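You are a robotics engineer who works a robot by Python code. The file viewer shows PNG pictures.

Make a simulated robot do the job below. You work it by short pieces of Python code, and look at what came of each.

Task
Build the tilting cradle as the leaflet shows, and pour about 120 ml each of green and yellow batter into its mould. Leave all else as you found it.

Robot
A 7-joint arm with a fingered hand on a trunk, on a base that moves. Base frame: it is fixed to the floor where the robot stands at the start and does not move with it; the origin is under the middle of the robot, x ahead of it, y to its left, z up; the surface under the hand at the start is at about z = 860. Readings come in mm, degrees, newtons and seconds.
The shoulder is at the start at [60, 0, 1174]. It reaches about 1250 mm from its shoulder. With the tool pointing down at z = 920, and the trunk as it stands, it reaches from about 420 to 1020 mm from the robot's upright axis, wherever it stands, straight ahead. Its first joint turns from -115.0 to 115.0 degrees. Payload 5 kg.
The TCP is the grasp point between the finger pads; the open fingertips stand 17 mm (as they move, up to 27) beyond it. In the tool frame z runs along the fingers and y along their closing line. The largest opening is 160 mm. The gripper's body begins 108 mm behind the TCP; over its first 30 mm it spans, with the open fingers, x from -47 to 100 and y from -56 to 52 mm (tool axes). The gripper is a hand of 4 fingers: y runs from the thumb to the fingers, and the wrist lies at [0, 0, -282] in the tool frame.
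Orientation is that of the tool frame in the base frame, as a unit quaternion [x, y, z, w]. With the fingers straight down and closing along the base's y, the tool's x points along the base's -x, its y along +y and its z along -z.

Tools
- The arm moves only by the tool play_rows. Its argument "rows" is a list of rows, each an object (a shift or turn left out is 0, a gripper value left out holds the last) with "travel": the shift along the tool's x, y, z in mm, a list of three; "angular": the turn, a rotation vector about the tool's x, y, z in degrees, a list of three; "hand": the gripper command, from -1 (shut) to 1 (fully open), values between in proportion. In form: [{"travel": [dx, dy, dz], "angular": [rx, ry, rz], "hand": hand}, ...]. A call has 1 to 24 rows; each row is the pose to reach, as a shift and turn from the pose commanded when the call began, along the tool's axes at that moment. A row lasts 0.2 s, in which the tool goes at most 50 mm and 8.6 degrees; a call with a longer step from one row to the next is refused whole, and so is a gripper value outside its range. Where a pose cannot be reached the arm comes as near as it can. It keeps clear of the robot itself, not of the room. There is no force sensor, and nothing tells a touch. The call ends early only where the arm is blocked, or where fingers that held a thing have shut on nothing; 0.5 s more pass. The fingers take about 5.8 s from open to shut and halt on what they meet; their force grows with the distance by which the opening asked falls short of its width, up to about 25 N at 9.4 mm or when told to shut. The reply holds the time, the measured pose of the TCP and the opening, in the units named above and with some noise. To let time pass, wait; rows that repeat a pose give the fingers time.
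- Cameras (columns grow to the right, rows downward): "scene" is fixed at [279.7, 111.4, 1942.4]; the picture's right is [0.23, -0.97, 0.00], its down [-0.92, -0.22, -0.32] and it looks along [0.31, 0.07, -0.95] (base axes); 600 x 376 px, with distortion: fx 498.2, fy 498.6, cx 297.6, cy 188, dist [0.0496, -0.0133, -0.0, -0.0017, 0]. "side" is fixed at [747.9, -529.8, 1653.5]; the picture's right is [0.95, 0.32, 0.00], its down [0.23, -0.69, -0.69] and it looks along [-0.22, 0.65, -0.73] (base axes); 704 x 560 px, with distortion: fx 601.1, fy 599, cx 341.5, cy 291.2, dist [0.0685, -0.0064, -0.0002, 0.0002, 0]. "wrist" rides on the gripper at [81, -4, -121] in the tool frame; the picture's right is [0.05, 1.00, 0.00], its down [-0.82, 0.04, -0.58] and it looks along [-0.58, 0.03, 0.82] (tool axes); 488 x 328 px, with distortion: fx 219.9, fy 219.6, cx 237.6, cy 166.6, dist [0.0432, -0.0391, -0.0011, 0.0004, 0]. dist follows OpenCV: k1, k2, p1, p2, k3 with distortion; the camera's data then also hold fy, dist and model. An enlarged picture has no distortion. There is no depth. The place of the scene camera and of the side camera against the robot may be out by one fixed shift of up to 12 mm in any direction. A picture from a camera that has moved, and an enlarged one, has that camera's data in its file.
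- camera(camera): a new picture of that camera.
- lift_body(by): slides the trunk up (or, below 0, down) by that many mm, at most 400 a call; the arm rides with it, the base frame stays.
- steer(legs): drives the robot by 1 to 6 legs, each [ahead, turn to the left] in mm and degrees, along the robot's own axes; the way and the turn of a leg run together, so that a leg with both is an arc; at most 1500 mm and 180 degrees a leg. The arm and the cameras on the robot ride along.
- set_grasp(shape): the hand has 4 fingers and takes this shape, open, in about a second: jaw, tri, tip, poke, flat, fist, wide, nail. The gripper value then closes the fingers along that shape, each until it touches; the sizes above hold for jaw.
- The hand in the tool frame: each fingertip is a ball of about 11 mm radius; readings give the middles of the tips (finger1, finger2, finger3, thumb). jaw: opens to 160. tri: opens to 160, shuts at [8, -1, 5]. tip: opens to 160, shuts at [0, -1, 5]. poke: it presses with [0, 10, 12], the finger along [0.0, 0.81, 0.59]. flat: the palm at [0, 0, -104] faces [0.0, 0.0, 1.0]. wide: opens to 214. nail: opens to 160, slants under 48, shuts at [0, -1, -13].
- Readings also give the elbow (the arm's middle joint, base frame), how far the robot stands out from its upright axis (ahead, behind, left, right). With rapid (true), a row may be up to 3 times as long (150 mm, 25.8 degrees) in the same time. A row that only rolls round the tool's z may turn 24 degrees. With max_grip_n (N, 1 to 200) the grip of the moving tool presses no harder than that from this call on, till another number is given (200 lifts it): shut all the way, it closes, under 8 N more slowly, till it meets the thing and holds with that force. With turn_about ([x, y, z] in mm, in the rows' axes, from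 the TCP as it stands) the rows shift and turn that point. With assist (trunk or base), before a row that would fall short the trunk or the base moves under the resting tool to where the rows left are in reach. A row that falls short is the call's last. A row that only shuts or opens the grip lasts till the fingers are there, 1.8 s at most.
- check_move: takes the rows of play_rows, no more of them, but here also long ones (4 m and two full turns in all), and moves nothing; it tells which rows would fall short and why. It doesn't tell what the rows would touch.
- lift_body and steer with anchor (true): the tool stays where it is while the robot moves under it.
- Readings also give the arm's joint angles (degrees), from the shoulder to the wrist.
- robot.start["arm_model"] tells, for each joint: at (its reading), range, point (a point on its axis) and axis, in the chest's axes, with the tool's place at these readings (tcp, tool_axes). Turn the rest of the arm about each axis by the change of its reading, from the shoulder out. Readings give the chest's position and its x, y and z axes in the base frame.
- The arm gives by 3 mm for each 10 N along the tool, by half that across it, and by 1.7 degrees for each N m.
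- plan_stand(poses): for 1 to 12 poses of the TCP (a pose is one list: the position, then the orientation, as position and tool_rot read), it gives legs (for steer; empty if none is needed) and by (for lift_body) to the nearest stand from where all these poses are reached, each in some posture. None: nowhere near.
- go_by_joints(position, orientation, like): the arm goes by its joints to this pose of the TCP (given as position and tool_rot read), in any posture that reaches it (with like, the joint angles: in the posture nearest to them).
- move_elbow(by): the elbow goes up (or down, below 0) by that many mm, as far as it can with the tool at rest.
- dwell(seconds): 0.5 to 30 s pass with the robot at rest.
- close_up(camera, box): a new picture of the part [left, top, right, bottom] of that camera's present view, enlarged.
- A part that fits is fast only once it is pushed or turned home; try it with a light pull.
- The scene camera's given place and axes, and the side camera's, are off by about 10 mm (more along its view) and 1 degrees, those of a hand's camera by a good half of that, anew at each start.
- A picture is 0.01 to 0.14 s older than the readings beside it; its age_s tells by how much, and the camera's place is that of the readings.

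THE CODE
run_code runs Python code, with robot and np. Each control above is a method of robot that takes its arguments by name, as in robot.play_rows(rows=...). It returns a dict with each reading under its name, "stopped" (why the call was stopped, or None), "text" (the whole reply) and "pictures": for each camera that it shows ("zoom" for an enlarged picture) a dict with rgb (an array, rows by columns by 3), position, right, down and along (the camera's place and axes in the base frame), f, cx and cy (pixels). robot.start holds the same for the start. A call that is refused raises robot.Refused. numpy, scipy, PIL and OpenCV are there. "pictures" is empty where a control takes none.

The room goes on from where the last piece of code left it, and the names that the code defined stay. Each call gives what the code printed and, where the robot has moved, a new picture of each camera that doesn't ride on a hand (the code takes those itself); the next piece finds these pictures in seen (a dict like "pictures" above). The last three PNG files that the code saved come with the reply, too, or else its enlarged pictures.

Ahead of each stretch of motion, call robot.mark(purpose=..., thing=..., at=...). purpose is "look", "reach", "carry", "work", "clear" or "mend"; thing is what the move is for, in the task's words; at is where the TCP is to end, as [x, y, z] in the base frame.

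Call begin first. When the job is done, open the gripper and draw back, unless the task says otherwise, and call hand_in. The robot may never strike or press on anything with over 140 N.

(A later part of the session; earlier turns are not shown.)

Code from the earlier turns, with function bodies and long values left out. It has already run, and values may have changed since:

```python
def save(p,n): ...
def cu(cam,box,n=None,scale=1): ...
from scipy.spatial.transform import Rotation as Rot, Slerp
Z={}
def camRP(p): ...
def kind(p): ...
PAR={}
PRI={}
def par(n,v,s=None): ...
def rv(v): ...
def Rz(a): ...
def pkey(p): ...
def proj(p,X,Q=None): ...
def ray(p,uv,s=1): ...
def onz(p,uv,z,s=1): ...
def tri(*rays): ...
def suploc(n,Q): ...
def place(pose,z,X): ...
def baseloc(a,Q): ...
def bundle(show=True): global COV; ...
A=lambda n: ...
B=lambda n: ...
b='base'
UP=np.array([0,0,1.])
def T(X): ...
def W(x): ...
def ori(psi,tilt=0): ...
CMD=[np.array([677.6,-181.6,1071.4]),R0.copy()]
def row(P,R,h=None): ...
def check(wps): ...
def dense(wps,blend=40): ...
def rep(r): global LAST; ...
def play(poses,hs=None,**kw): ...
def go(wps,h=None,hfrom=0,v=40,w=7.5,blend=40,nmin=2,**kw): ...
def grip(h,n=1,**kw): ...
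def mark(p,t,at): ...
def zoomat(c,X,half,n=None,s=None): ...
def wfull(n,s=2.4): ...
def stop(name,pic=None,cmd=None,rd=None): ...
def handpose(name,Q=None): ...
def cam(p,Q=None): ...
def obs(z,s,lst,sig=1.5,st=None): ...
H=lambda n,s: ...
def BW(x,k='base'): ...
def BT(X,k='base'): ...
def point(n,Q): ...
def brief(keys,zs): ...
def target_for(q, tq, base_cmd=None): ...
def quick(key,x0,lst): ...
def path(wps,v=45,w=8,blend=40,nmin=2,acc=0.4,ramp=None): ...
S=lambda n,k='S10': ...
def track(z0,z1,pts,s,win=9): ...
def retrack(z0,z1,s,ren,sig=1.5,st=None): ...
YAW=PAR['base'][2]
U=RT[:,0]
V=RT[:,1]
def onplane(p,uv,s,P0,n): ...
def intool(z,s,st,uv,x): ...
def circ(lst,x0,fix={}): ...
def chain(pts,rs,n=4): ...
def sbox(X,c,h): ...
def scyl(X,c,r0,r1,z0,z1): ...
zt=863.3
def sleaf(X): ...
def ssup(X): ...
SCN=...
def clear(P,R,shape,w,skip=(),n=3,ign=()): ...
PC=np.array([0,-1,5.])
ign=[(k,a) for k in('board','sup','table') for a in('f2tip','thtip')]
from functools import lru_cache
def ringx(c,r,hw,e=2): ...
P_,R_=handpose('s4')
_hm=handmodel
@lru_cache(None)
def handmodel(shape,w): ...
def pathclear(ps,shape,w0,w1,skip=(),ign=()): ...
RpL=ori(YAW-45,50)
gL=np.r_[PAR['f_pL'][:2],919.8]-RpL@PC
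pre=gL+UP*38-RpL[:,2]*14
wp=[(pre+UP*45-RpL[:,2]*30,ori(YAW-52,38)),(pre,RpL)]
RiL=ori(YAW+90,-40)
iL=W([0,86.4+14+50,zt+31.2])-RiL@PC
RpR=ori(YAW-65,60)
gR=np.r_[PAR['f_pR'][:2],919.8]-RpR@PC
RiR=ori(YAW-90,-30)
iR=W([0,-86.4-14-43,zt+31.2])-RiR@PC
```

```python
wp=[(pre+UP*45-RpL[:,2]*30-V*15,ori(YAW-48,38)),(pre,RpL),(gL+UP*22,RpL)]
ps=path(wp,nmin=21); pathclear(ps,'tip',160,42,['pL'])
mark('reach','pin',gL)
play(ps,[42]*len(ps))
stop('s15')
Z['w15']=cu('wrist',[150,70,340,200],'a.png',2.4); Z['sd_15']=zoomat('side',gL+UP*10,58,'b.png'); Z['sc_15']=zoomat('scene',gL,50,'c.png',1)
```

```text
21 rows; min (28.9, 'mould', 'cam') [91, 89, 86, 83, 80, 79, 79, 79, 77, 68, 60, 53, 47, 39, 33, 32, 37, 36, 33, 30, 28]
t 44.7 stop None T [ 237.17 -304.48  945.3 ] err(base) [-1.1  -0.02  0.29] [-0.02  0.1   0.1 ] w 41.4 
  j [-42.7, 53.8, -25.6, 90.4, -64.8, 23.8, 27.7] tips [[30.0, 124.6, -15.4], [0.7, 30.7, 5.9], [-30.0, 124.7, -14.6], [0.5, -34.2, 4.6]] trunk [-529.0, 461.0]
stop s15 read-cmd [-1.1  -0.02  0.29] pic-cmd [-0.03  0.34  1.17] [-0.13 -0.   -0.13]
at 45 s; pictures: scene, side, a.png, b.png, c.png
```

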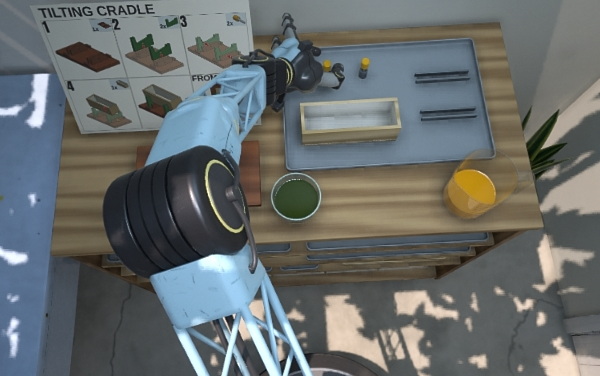

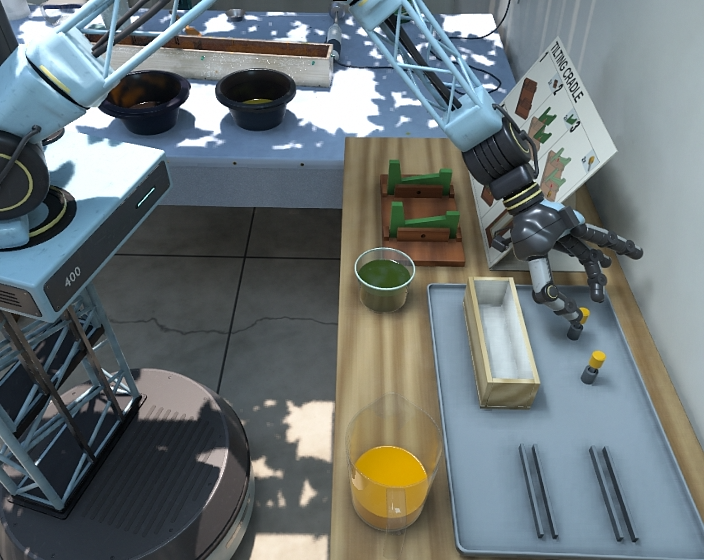

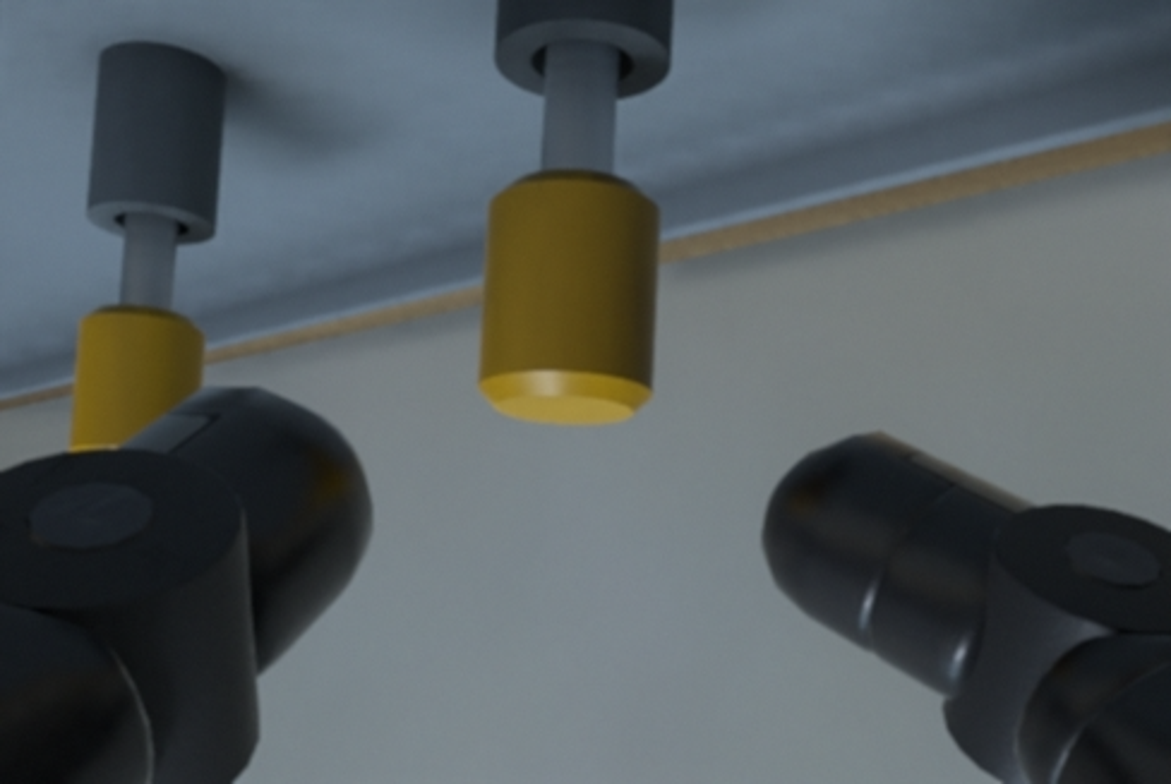

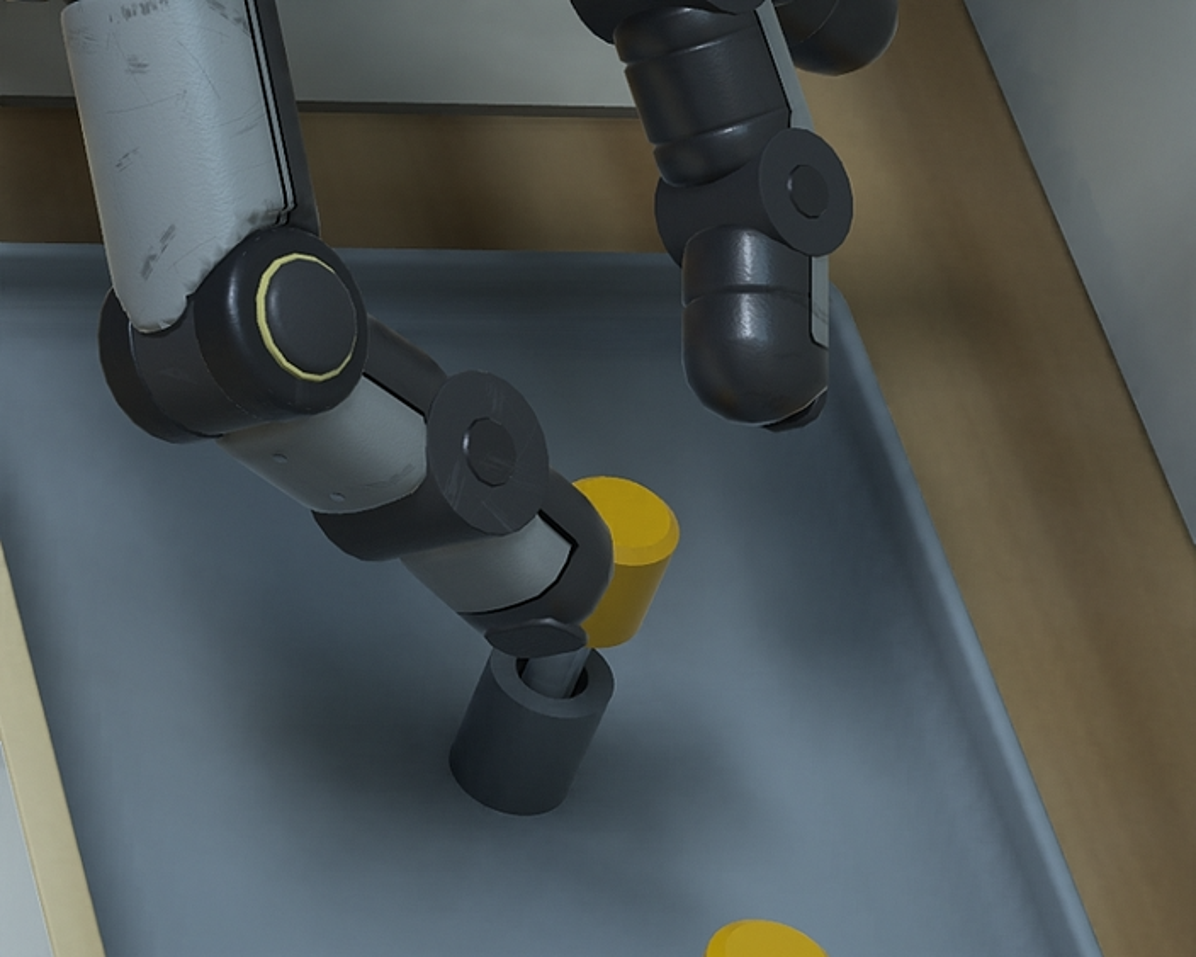

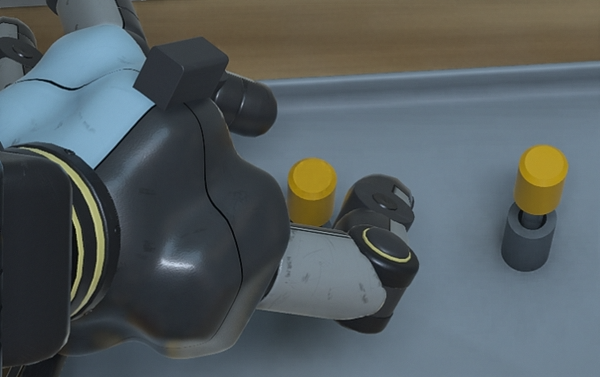

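```python
Z['w15']['stop']='s15'
f2,e=tri(ray(Z['sd_15'],(756,352),1.7),ray(Z['w15'],(862,535),2.4),ray(Z['sc_15'],(252,110),1)); print(e)
th,e=tri(ray(Z['sd_15'],(533,562),1.7),ray(Z['w15'],(258,503),2.4)); print(e)
pt,e=tri(ray(Z['sd_pin'],(521,134),1.5),ray(Z['w15'],(565,407),2.4),ray(Z['sc_15'],(313,176),1)); print(e,T(pt))
P_,R_=handpose('s15'); print(R_.T@(f2-P_),R_.T@(th-P_),'pin+12',R_.T@(pt+UP*12-P_))
print('mid-pin in heading frame',((f2+th)/2-pt)@Rz(YAW-45))
```

```text
[0.98, 0.52, 0.93]
[0.42, 0.42]
[0.15, 0.13, 0.15] [ 240.11 -308.62  929.89]
[-0.66 31.64  5.6 ] [ -0.3  -33.35   5.09] pin+12 [-0.08 -1.3   5.71]
mid-pin in heading frame [-0.03  0.44 12.54]
at 45 s; pictures: none, as the robot has not moved
```

```python
go([(gL-UP*.3,RpL)],v=10,h=30)
grip(0,2,max_grip_n=16)
Z['w16']=cu('wrist',[150,70,340,200],'a.png',1.5)
mark('carry','pin',iL)
go([(gL+UP*45,RpL)],v=12)
Z['w17']=cu('wrist',[150,70,340,200],'b.png',2.4); Z['sd_17']=zoomat('side',gL+UP*30,58,'c.png'); stop('s17'); Z['w17']['stop']='s17'
```

```text
rows 5
t 45.9 stop None T [ 239.72 -303.26  922.6 ] err(base) [ 1.    1.88 -0.11] [-0.02  0.1   0.1 ] w 29.6 
  j [-43.5, 56.1, -26.7, 90.0, -65.5, 22.6, 30.1] tips [[30.9, 124.5, -14.6], [-0.1, 24.7, 5.4], [-29.8, 124.1, -14.7], [-0.4, -27.1, 3.7]] trunk [-529.0, 461.0]
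t 47.6 stop None T [ 239.86 -303.51  922.7 ] err(base) [ 1.2   1.68 -0.01] [-0.02  0.1   0.1 ] w 15.7 
  j [-43.5, 56.1, -26.7, 90.0, -65.5, 22.6, 30.1] tips [[30.0, 108.5, -3.4], [-0.6, 16.9, 6.5], [-29.8, 107.2, -1.9], [-0.1, -18.6, 3.6]] trunk [-529.0, 461.0]
rows 7
t 49.3 stop None T [ 237.88 -304.17  968.9 ] err(base) [-0.5   0.48  0.89] [-0.02  0.1   0.1 ] w 15.7 
  j [-42.2, 51.6, -24.8, 90.6, -63.5, 24.9, 24.8] tips [[30.0, 95.5, 5.2], [-0.6, 16.9, 6.5], [-30.6, 95.3, 3.7], [-0.1, -18.6, 3.6]] trunk [-529.0, 461.0]
stop s17 read-cmd [-0.5   0.48  0.89] pic-cmd [-0.34 -0.48  1.47] [-0.14 -0.   -0.15]
at 49 s; pictures: scene, side, a.png, b.png, c.png
```

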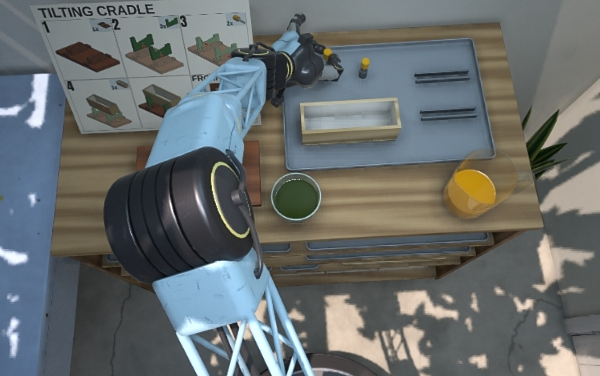

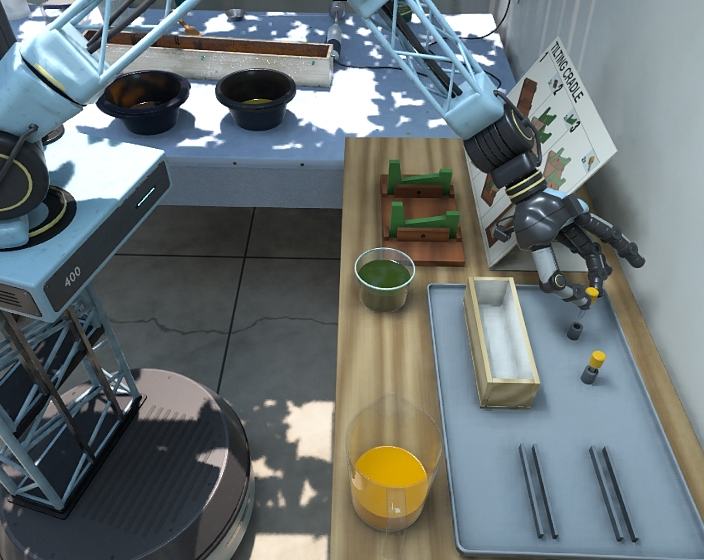

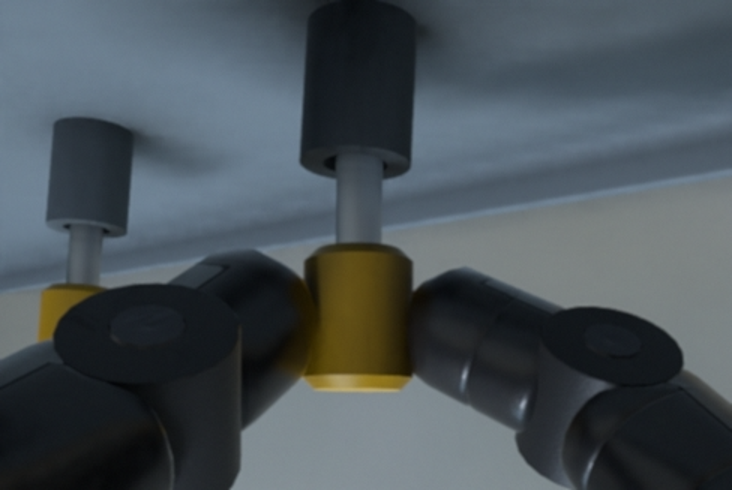

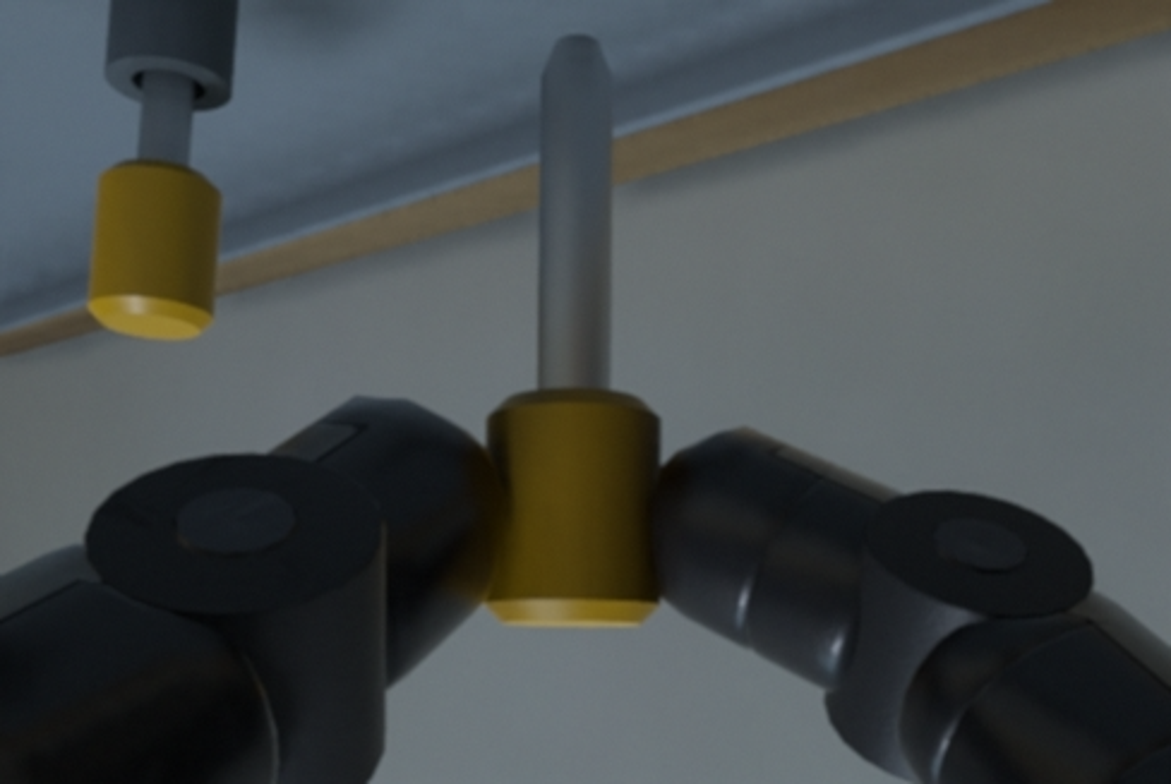

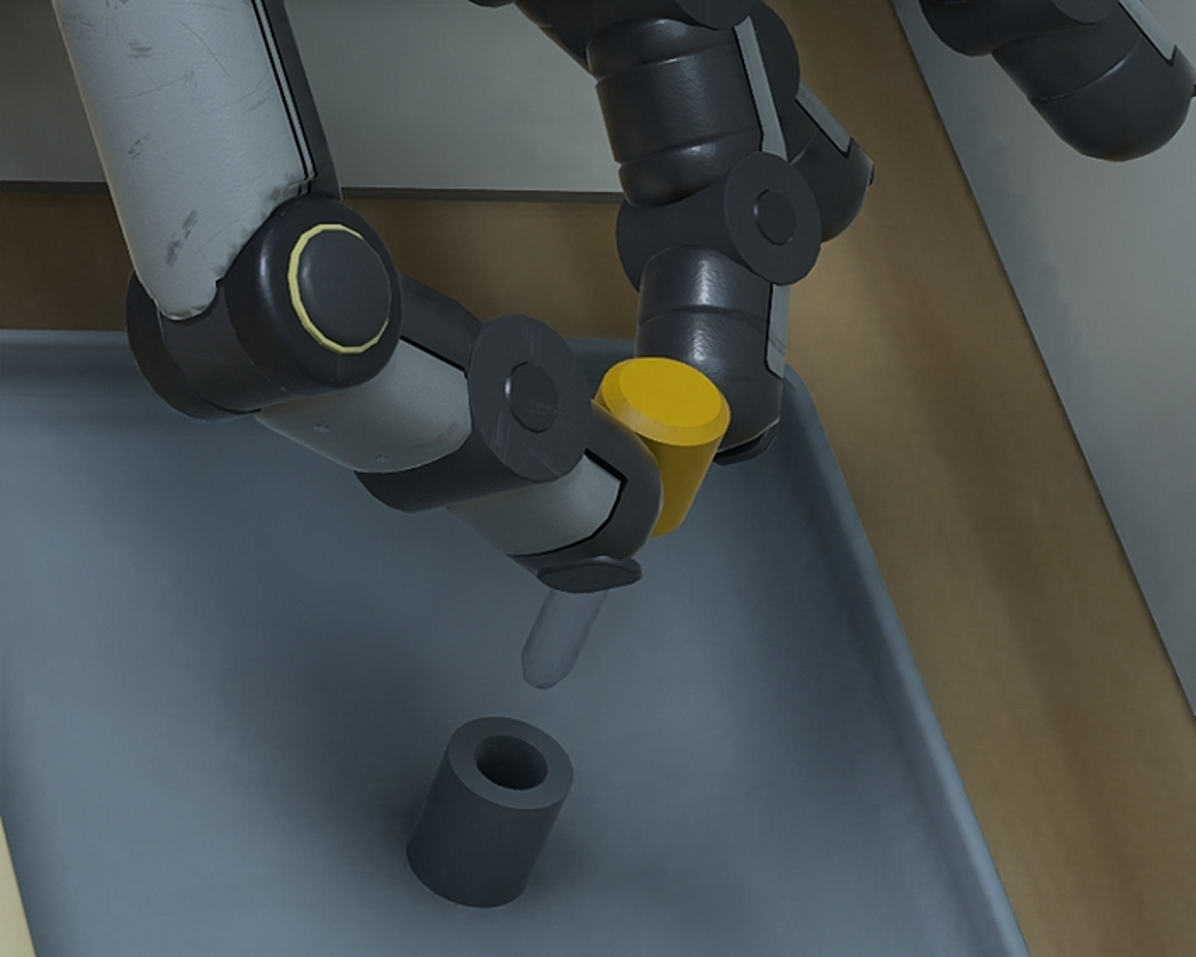

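```python
Z['sc_17']=zoomat('scene',gL+UP*40,50,'c.png')
P_,R_=handpose('s17')
top,e=tri(ray(Z['sd_17'],(665,394),1.7),ray(Z['w17'],(570,622),2.4)); print(e)
tip,e=tri(ray(Z['sd_17'],(543,676),1.7),ray(Z['w17'],(577,40),2.4)); print(e)
topT,tipT=R_.T@(top-P_),R_.T@(tip-P_); dT=(tipT-topT); print(topT,tipT,np.linalg.norm(dT),np.degrees(np.arctan2(dT[0],dT[2])),np.degrees(dT[1]/63),T(top),T(tip))
SP={'tip':[(77,-67.5),(101,-38),(124.5,-15)],'tiph':[(72,-62),(86,-26),(95,5)]}
@lru_cache(None)
def handmodel(shape,w):
    f=(w-30)/130; li=lambda a,b_:np.array(a)*(1-f)+np.array(b_)*f; o=[];nm=[]
    for i,x in enumerate([30,0,-30]):
        if shape in SP and x: J=[(x,41,-103)]+[(x,*p) for p in SP[shape]]
        else: J=[(x,41,-103),(x,*li((56.5,-53),(68,-60))),(x,*li((42,-17.5),(82,-24.7))),(x,w/2+10,6)]
        c=ringx(J[1],12,12.5)+ringx(J[2],11.5,12)+chain(J,[13,12,11.5,11])
        o+=c; nm+=['f%d'%(i+1)]*(len(c)-1)+['f%dtip'%(i+1)]
    J=[(0,-35,-105),(0,*li((-61.5,-57),(-71,-62))),(0,*li((-37,-21),(-79.5,-21))),(0,-w/2-12,4)]
    c=ringx(J[1],15.5,15.5,3)+ringx(J[1],10,18.5)+ringx(J[2],14,13.5)+chain(J,[17,15,13.5,12]); o+=c; nm+=['th']*(len(c)-1)+['thtip']
    for x in(-22,22):
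        for y in(-27,25):
            for z in(-132,-145): o.append([x,y,z,30]); nm.append('body')
    o+=[[-55,0,-150,14],[-55,0,-132,14],[85,-7,-127,16],[93,-7,-143,17],[62,-4,-135,12],[0,0,-185,36],[0,0,-220,42],[0,0,-282,68]]; nm+=['box','box','cam','cam','cam','wrist','wrist','motor']
    return np.array(o),nm
r=check([(CMD[0],CMD[1])])
```

```text
[0.42, 0.42]
[0.31, 0.31]
[-7.85  0.1  -2.12] [40.9  -1.81 39.27] 63.98304756388966 49.67589746821705 -1.732804655713278 [ 240.45 -307.04  976.18] [ 239.31 -308.69  912.23]
every row is in reach
fingertips at the last pose, as now bent (base frame): [[947.0, 306.0, 942.0], [927.0, 228.0, 964.0], [980.0, 288.0, 988.0], [908.0, 197.0, 966.0]]
at 49 s; pictures: scene, side, c.png
```

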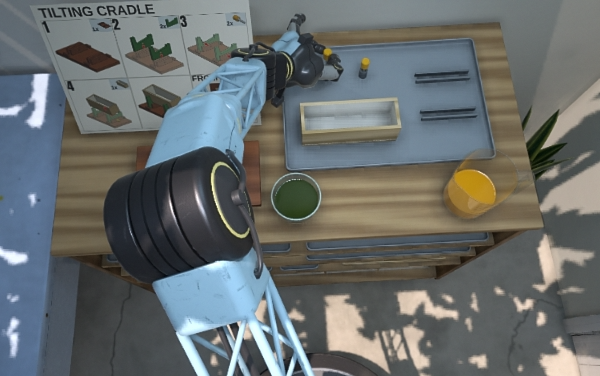

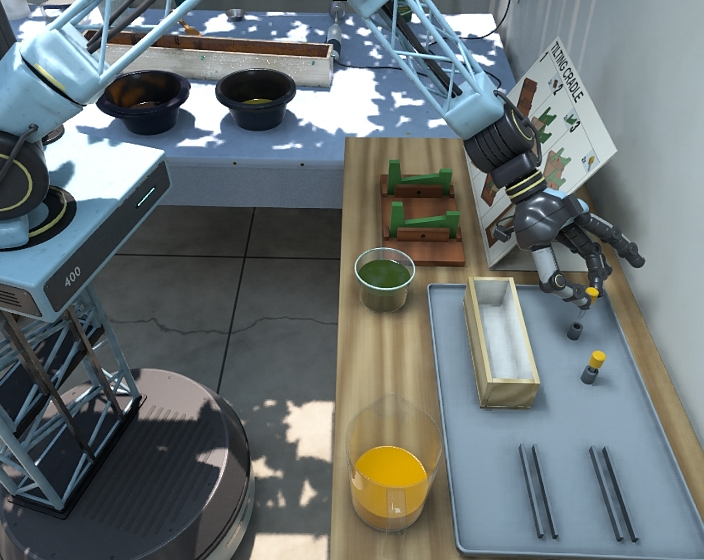

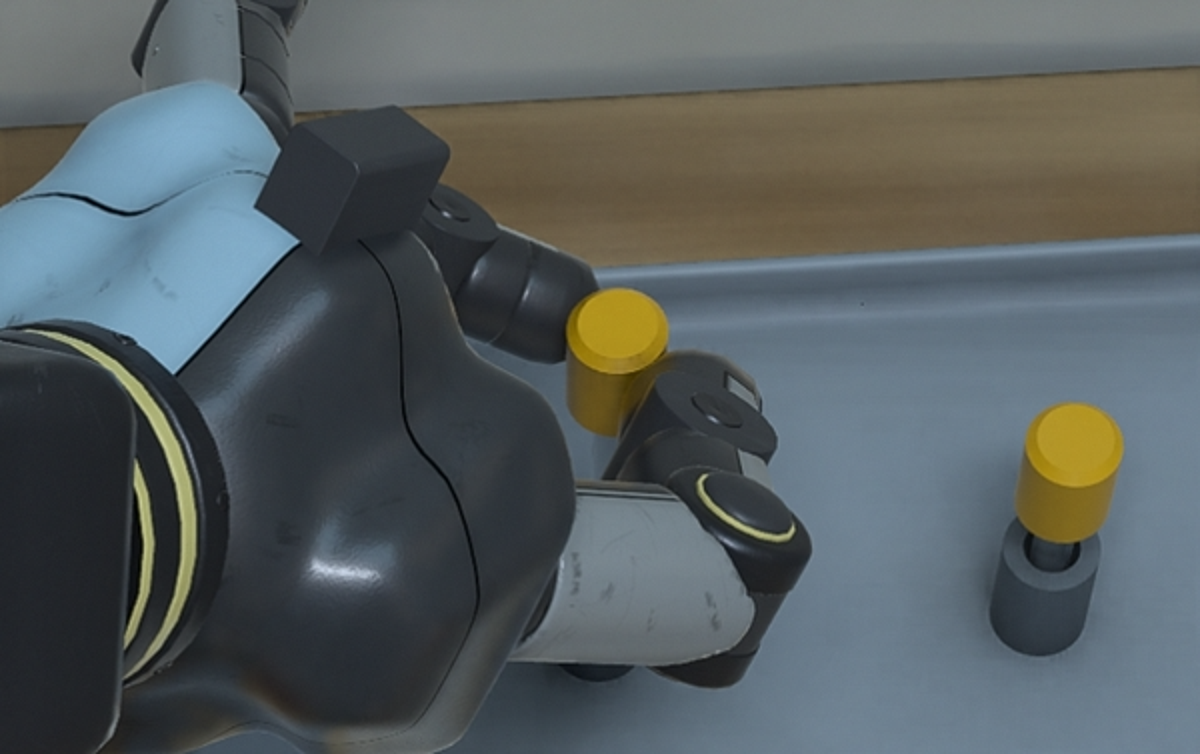

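```python
def align(a,b_):
    a=a/np.linalg.norm(a); b_=b_/np.linalg.norm(b_); c=np.cross(a,b_); n=np.linalg.norm(c)
    return np.eye(3) if n<1e-9 else Rot.from_rotvec(c/n*np.arctan2(n,a@b_)).as_matrix()
def pinpose(tipW,dirW,R_nom):
    R=align(R_nom@dT,dirW)@R_nom; return tipW-R@tipT,R
zh=PAR['ztab'][0]+PAR['bd'][2]+PAR['hole'][1]; vo=PAR['bd'][3]+PAR['bd'][4]+PAR['bd'][5]; print(zh,vo)
Rn=rv(V*6)@RiL
for roll in [0,4,6,8]:
    print(roll,[clear(*pinpose(W([0,vo+d,zh]),-V,rv(V*roll)@RiL),'tiph',16) for d in (8,-40)])
Ph,Rh=pinpose(W([0,vo+10,zh+14]),-V,Rn)
wp=[(W([190,-300,1040]),ori(YAW-35,42)),(W([30,-130,1075]),ori(YAW+25,8)),(Ph+UP*140-V*10,rv(U*6)@Rh),(Ph,Rh,30)]
ps=path(wp,v=49,w=8.4,blend=60); pathclear(ps,'tiph',16,16,['pL'])
print([int(T(P+R@tipT)[2]) for P,R in ps])
r=check(wp)
```

```text
894.3669030578819 86.39100248411204
0 [[(0.3, 'table', 'f3tip'), (4.6, 'board', 'f2tip'), (40.4, 'sup', 'f1tip')], [(0.3, 'table', 'f3tip'), (1.3, 'sup', 'thtip'), (2.6, 'board', 'f2tip')]]
4 [[(3.8, 'board', 'thtip'), (6.9, 'table', 'f3tip'), (43.1, 'sup', 'f1tip')], [(1.3, 'sup', 'thtip'), (1.7, 'board', 'thtip'), (6.9, 'table', 'f3tip')]]
6 [[(3.2, 'board', 'thtip'), (10.3, 'table', 'f3tip'), (44.6, 'sup', 'f1tip')], [(1.0, 'board', 'thtip'), (1.3, 'sup', 'thtip'), (10.3, 'table', 'f3tip')]]
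8 [[(2.6, 'board', 'thtip'), (13.6, 'table', 'f3tip'), (46.3, 'sup', 'f1tip')], [(0.3, 'board', 'thtip'), (1.3, 'sup', 'thtip'), (13.6, 'table', 'f3tip')]]
25 rows; min (16.7, 'board', 'thtip') [45, 43, 40, 28, 25, 35, 62, 90, 98, 91, 90, 94, 100, 87, 78, 75, 77, 84, 86, 83, 72, 59, 48, 25, 16]
[919, 942, 972, 986, 993, 999, 1004, 1010, 1016, 1022, 1026, 1029, 1031, 1032, 1034, 1035, 1037, 1039, 1039, 1027, 999, 971, 942, 917, 908]
every row is in reach
fingertips at the last pose, as now bent (base frame): [[472.0, 536.0, 937.0], [539.0, 577.0, 909.0], [457.0, 579.0, 899.0], [574.0, 588.0, 908.0]]
at 49 s; pictures: scene, side
```

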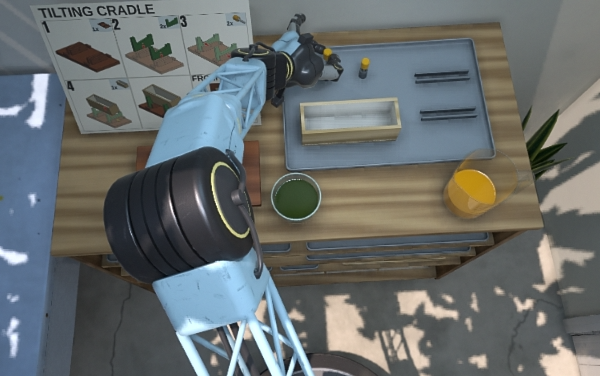

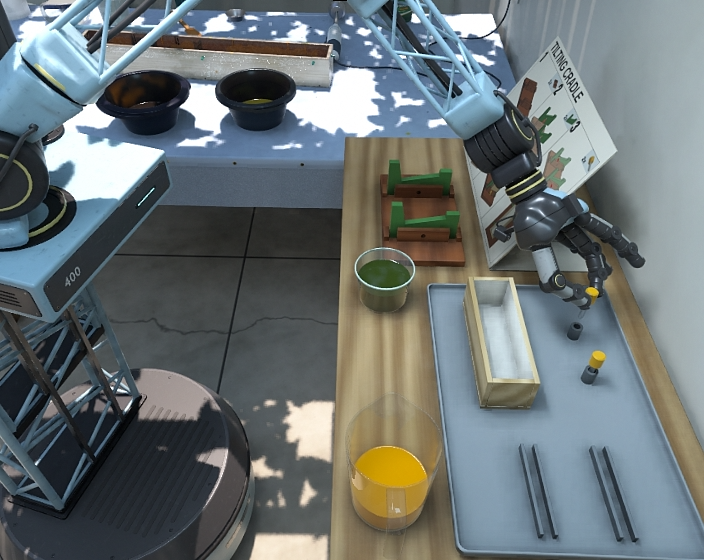

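```python
Rn=rv(V*3)@RiL
Ph,Rh=pinpose(W([0,vo+10,zh+10]),-V,Rn)
wp=[(W([190,-300,1040]),ori(YAW-33,41)),(W([30,-130,1065]),ori(YAW+25,8)),(Ph+UP*125-V*10,Rz(-8)@rv(U*6)@Rh),(Ph,Rh,32)]
ps=path(wp,v=49,w=8.4,blend=60); pathclear(ps,'tiph',16,16,['pL'])
mark('carry','pin',Ph)
r=play(ps); print(r['elbow'])
stop('s18')
Z['w18']=cu('wrist',[110,15,390,203],'a.png',2.4); Z['w18']['stop']='s18'; Z['sd_18']=zoomat('side',W([0,100,915]),58,'b.png'); Z['sc_18']=zoomat('scene',W([0,110,910]),50,'c.png')
```

```text
24 rows; min (14.0, 'board', 'thtip') [45, 43, 41, 30, 26, 31, 57, 84, 90, 85, 80, 84, 91, 73, 63, 61, 67, 70, 71, 68, 60, 47, 22, 14]
t 54.6 stop None T [  1.29 153.   908.1 ] err(base) [1.18 0.34 0.26] [ 0.03  0.21 -0.29] w 15.7 
  j [-45.2, 71.1, 32.8, 54.3, -52.3, 99.8, -118.4] tips [[30.0, 95.5, 5.2], [-0.6, 16.9, 6.5], [-30.6, 95.3, 3.7], [-0.1, -18.6, 3.6]] trunk [-529.0, 461.0]
[382.1, 359.4, 1298.8]
stop s18 read-cmd [1.18 0.34 0.26] pic-cmd [-1.1   1.04  0.11] [-0.14 -0.06 -0.07]
at 55 s; pictures: scene, side, a.png, b.png, c.png
```

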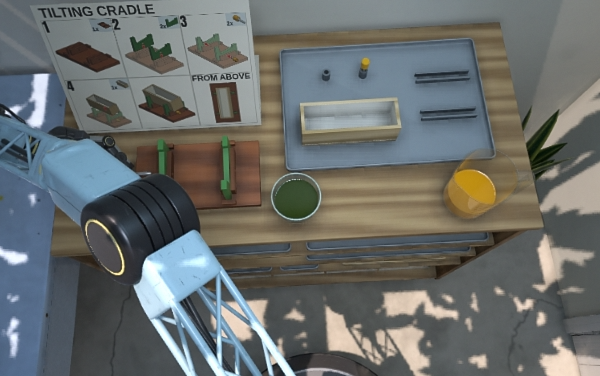

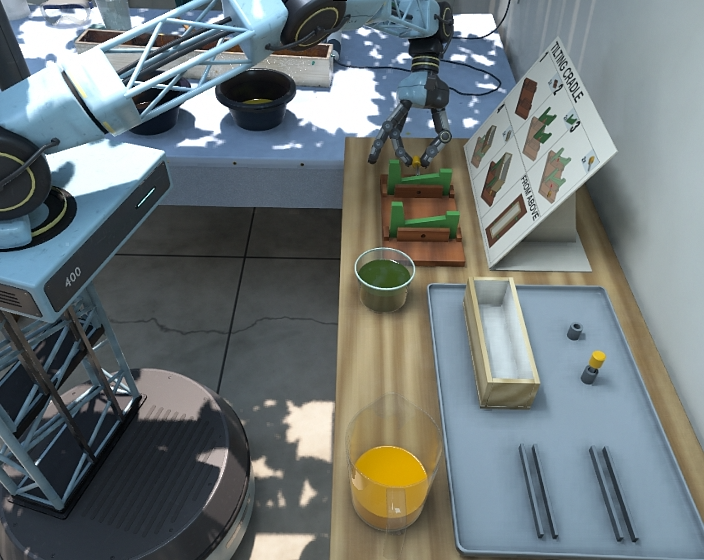

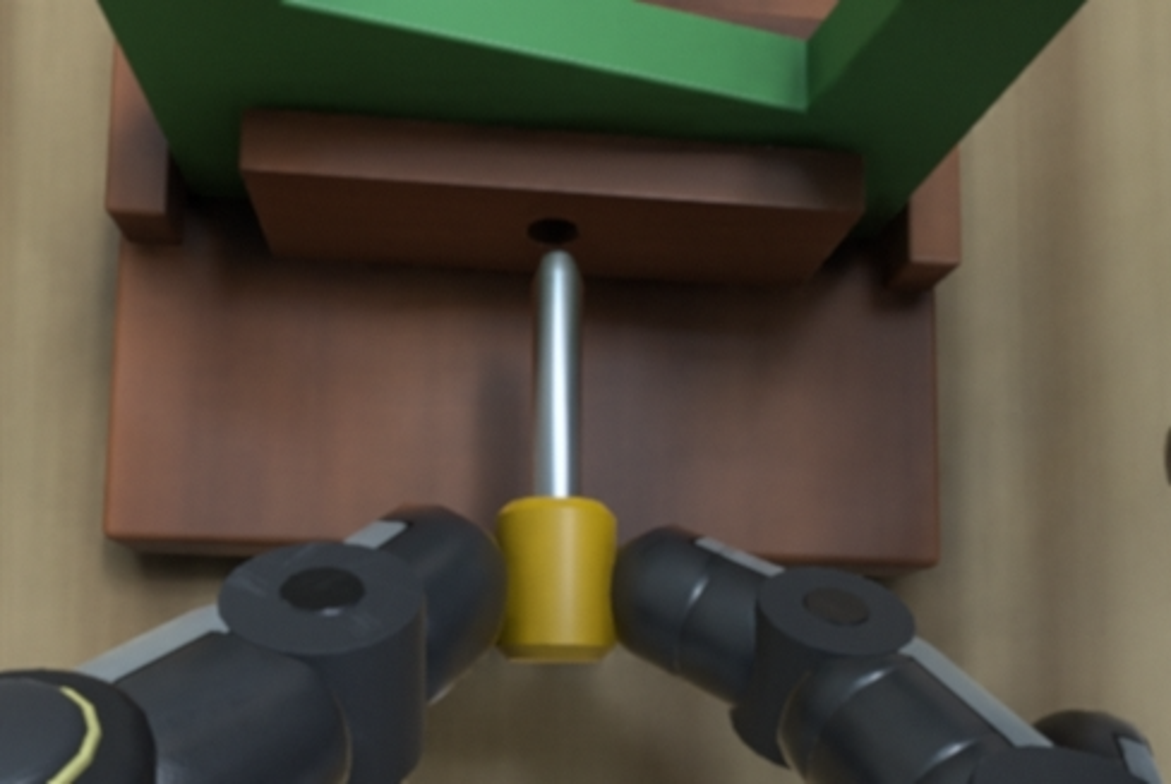

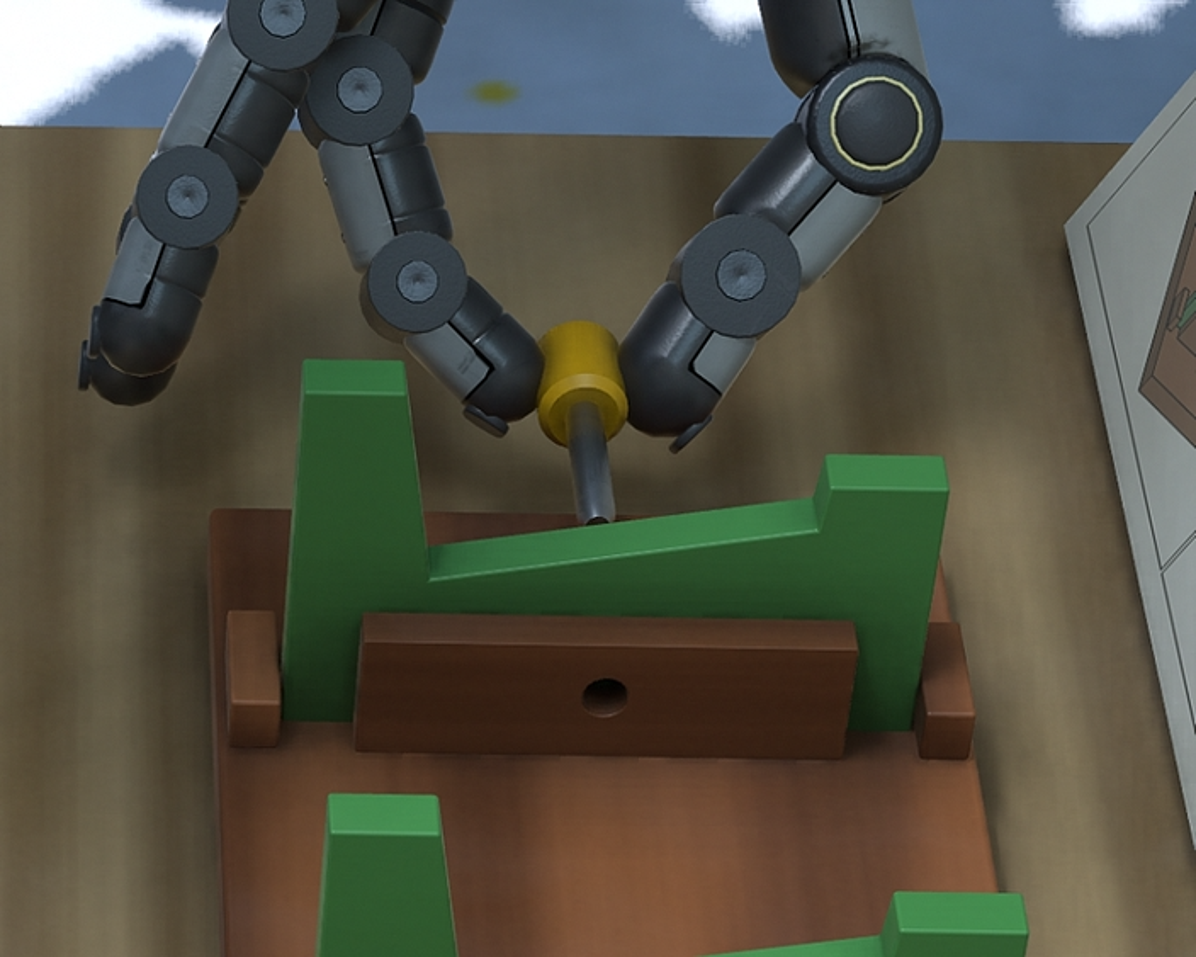

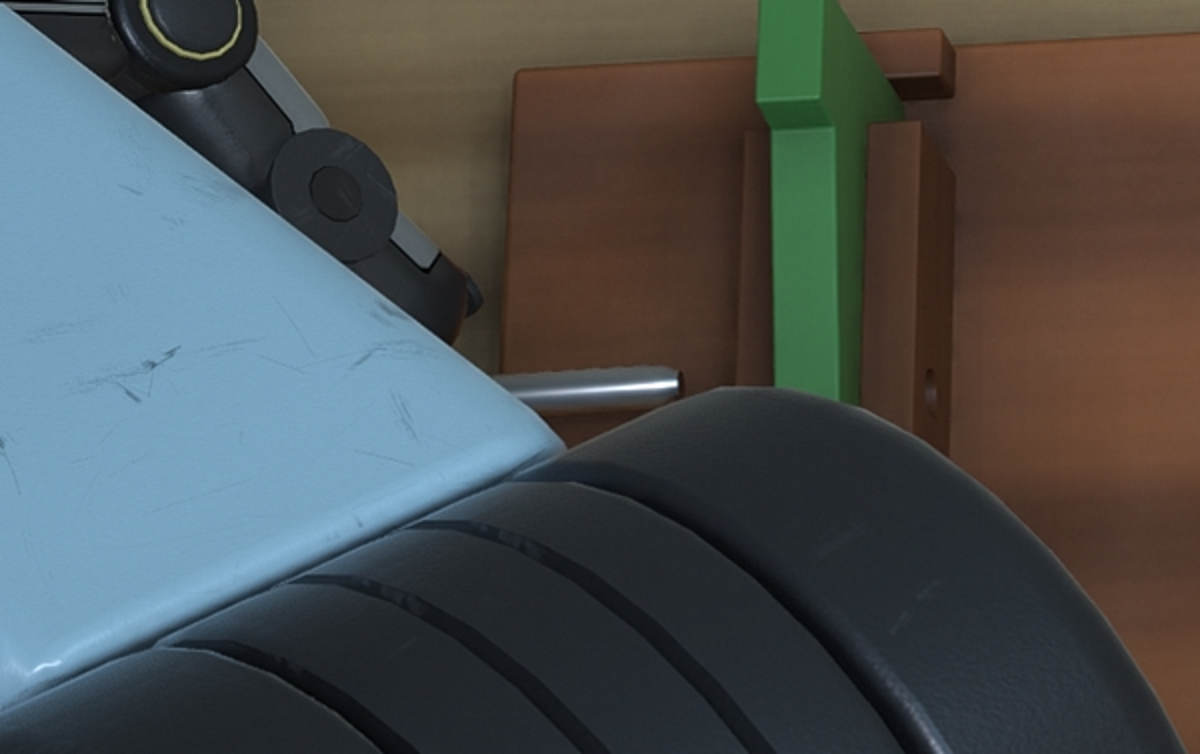

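```python
_point1=point
def pindir(q,sg): return np.array([np.sin(np.radians(q[3])),sg*np.cos(np.radians(q[3]))*np.cos(np.radians(q[4])),np.sin(np.radians(q[4]))])
def point(n,Q):
    if n[0]=='P':
        q=Q[n[1]]; return place(Q['base'],Q['ztab'][0],q[:3]-pindir(q,n[2])*n[3])
    return _point1(n,Q)
par('P18',[0,96,41,0,0]); PP=lambda s,k='P18',sg=-1:('P',k,sg,s)
PRI['e_s18']=(np.zeros(6),np.array([.8,.8,.8,.15,.15,.15]))
obs('w18',2.4,[(PP(0),(559,255)),(PP(42),(557,518)),(PP(64),(555,659)),((b,'h',1,1,1),(553,231)),((b,'k',1,1,0,1,1),(244,110)),((b,'k',1,1,1,1,1),(241,168)),((b,'k',1,1,1,-1,1),(864,210)),((b,'k',1,1,0,-1,1),(863,154)),((b,'k',1,1,1,1,0),(272,255)),((b,'c',1,1,1),(105,537)),((b,'c',-1,1,1),(939,566)),((b,'s',1,-1,1,1,1),(960,264)),((b,'s',1,-1,0,1,1),(909,261)),((b,'s',1,1,1,1,1),(107,210))],2.5,st='s18')
obs('sd_18',1.7,[(PP(0),(598,528)),(PP(40),(584,416)),(PP(42),(583,410)),((b,'h',1,-1,1),(605,697)),((b,'k',1,-1,1,1,0),(843,758)),((b,'k',1,-1,1,-1,0),(356,751))])
obs('sc_18',2,[(PP(0),(682,384)),((b,'c',1,1,1),(515,70))])
brief(['P18','e_s18','hole','bd','base','ztab'],['w18','sd_18','sc_18'])
```

```text
w18 rms 0.45 []
sd_18 rms 0.49 []
sc_18 rms 0.76 []
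P18 [ 0.27 96.64 42.32  0.59  0.08] +- [0.21 0.24 0.53 0.33 0.6 ]
e_s18 [-0.19 -0.4   0.79 -0.01  0.   -0.05] +- [0.49 0.53 0.49 0.14 0.13 0.11]
hole [ 0.  14.7] +- [0.01 0.21]
bd [154.42 279.03  16.41  70.     6.56   9.76  49.8   27.36  65.89   9.76  15.77  11.18] +- [0.26 0.38 0.39 0.08 0.09 0.11 0.07 0.14 0.09 0.12 0.07 0.15]
base [599.24 437.82  16.76] +- [0.36 0.38 0.05]
ztab [863.33] +- [0.75]
at 55 s; pictures: none, as the robot has not moved
```

```python
def pin_to(q,tq,sg,cmd=None):
    c=cmd or CMD; Rb=Rz(PAR['base'][2]); dR=align(Rb@pindir(q,sg),Rb@pindir(tq,sg))
    return BW(tq[:3])+dR@(c[0]-BW(q[:3])),dR@c[1]
P,R=pin_to(PAR['P18'],[0,87.5,31.3,0,0],-1)
mark('work','pin',P-V*41)
go([(P+V*3,R),(P,R)],v=5,blend=2)
stop('s19')
Z['w19']=cu('wrist',[110,15,390,203],'a.png',2.4); Z['sd_19']=zoomat('side',W([0,100,915]),58,'b.png')
```

```text
rows 6
t 56.0 stop None T [  0.52 146.65 897.4 ] err(base) [-0.66  2.7   0.51] [0.07 0.04 0.09] w 15.8 
  j [-44.0, 71.6, 34.1, 55.5, -53.4, 99.1, -117.3] tips [[30.0, 95.5, 5.2], [-0.6, 16.9, 6.5], [-30.6, 95.3, 3.7], [-0.1, -18.6, 3.6]] trunk [-529.0, 461.0]
stop s19 read-cmd [-0.66  2.7   0.51] pic-cmd [-1.82  3.25  2.41] [-0.06 -0.02  0.16]
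at 56 s; pictures: scene, side, a.png, b.png
```

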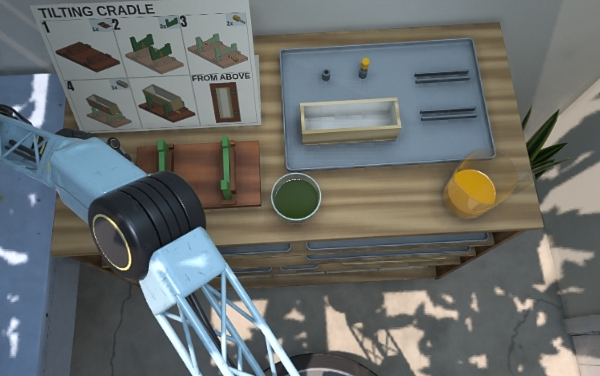

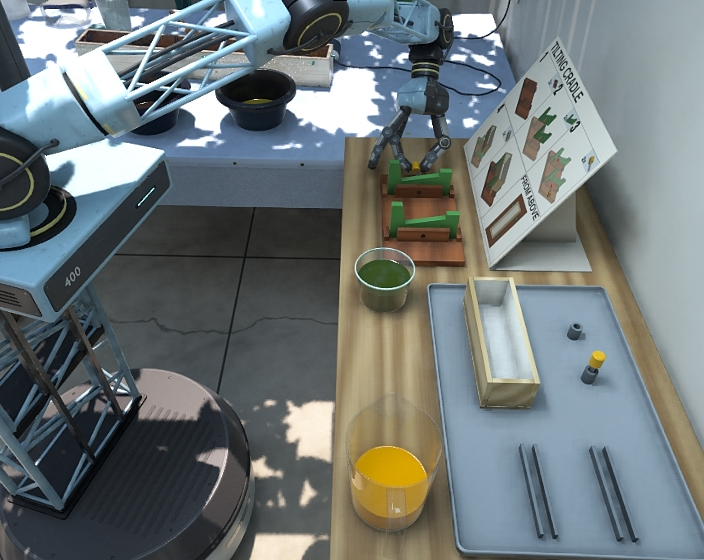

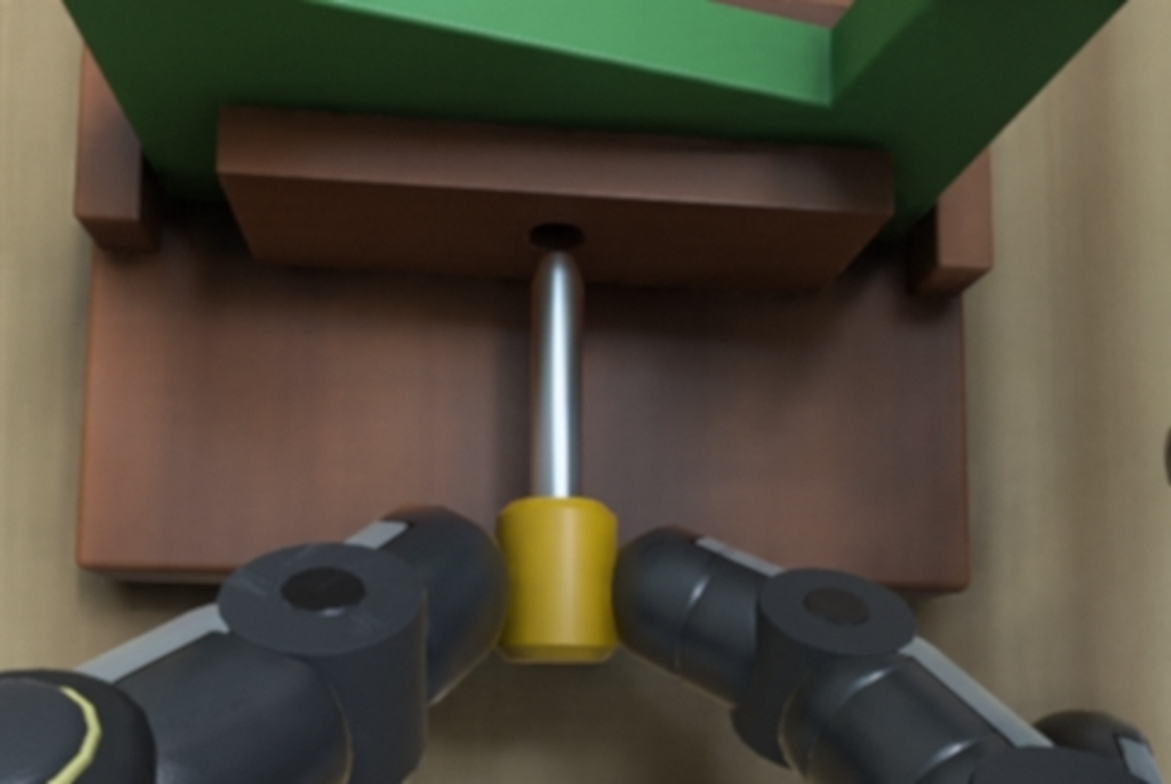

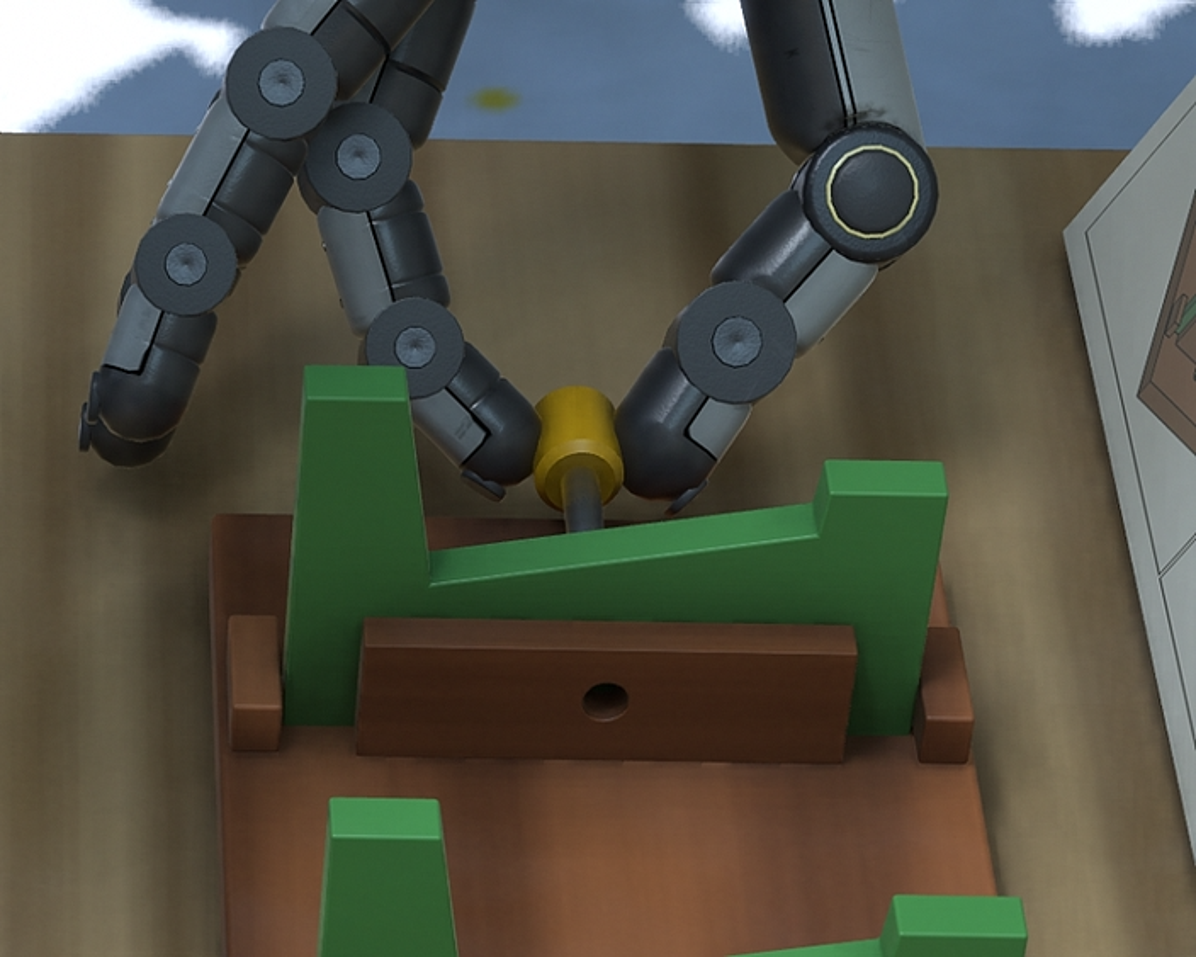

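```python
par('P19',[0,90,31,0,0]); PP=lambda s,k='P19',sg=-1:('P',k,sg,s)
PRI['e_s19']=(np.zeros(6),np.array([1.5,1.5,1.5,.15,.15,.15]))
obs('w19',2.4,[(PP(0),(559,255)),(PP(42),(557,518)),(PP(64),(555,659)),((b,'h',1,1,1),(557,237)),((b,'k',1,1,0,1,1),(220,105)),((b,'k',1,1,1,1,1),(217,172)),((b,'k',1,1,1,-1,1),(893,215)),((b,'k',1,1,0,-1,1),(892,151)),((b,'k',1,1,1,1,0),(255,262)),((b,'c',1,1,1),(77,567)),((b,'c',-1,1,1),(970,589)),((b,'s',1,-1,1,1,1),(991,270)),((b,'s',1,-1,0,1,1),(938,267)),((b,'s',1,1,1,1,1),(75,217))],2.5,st='s19')
obs('sd_19',1.7,[(PP(40),(580,481)),(PP(42),(579,475))])
brief(['P19','e_s19'],['w19','sd_19'])
q=PAR['P19'].copy()
if abs(q[0])<1.5 and abs(q[2]-31.1)<1.8:
    q[4]=0
    P,R=pin_to(q,[0,q[1],31.2,0,0],-1); P=P+V*2
    go([(P-V*5,R,3),(P-V*26,R,5)],blend=1)
    Z['w20']=cu('wrist',[110,15,390,203],'a.png',2.4); Z['sd_20']=zoomat('side',W([0,100,915]),58,'b.png',1)
```

```text
w19 rms 0.35 []
sd_19 rms 0.19 []
P19 [-0.33 90.09 32.65  0.21  1.15] +- [0.39 0.33 1.06 0.52 1.56]
e_s19 [-0.53  0.25  0.32  0.02  0.05  0.01] +- [0.48 0.52 0.48 0.14 0.13 0.1 ]
rows 8
t 57.9 stop None T [ -0.21 122.02 897.4 ] err(base) [-1.69  1.73  1.96] [ 0.03 -0.25  0.23] w 16.1 
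  j [-41.8, 69.5, 33.8, 60.5, -53.4, 96.9, -116.2] tips [[30.0, 95.5, 5.2], [-0.6, 16.9, 6.5], [-30.6, 95.3, 3.7], [-0.1, -18.6, 3.6]] trunk [-529.0, 461.0]
at 58 s; pictures: scene, side, a.png, b.png
```

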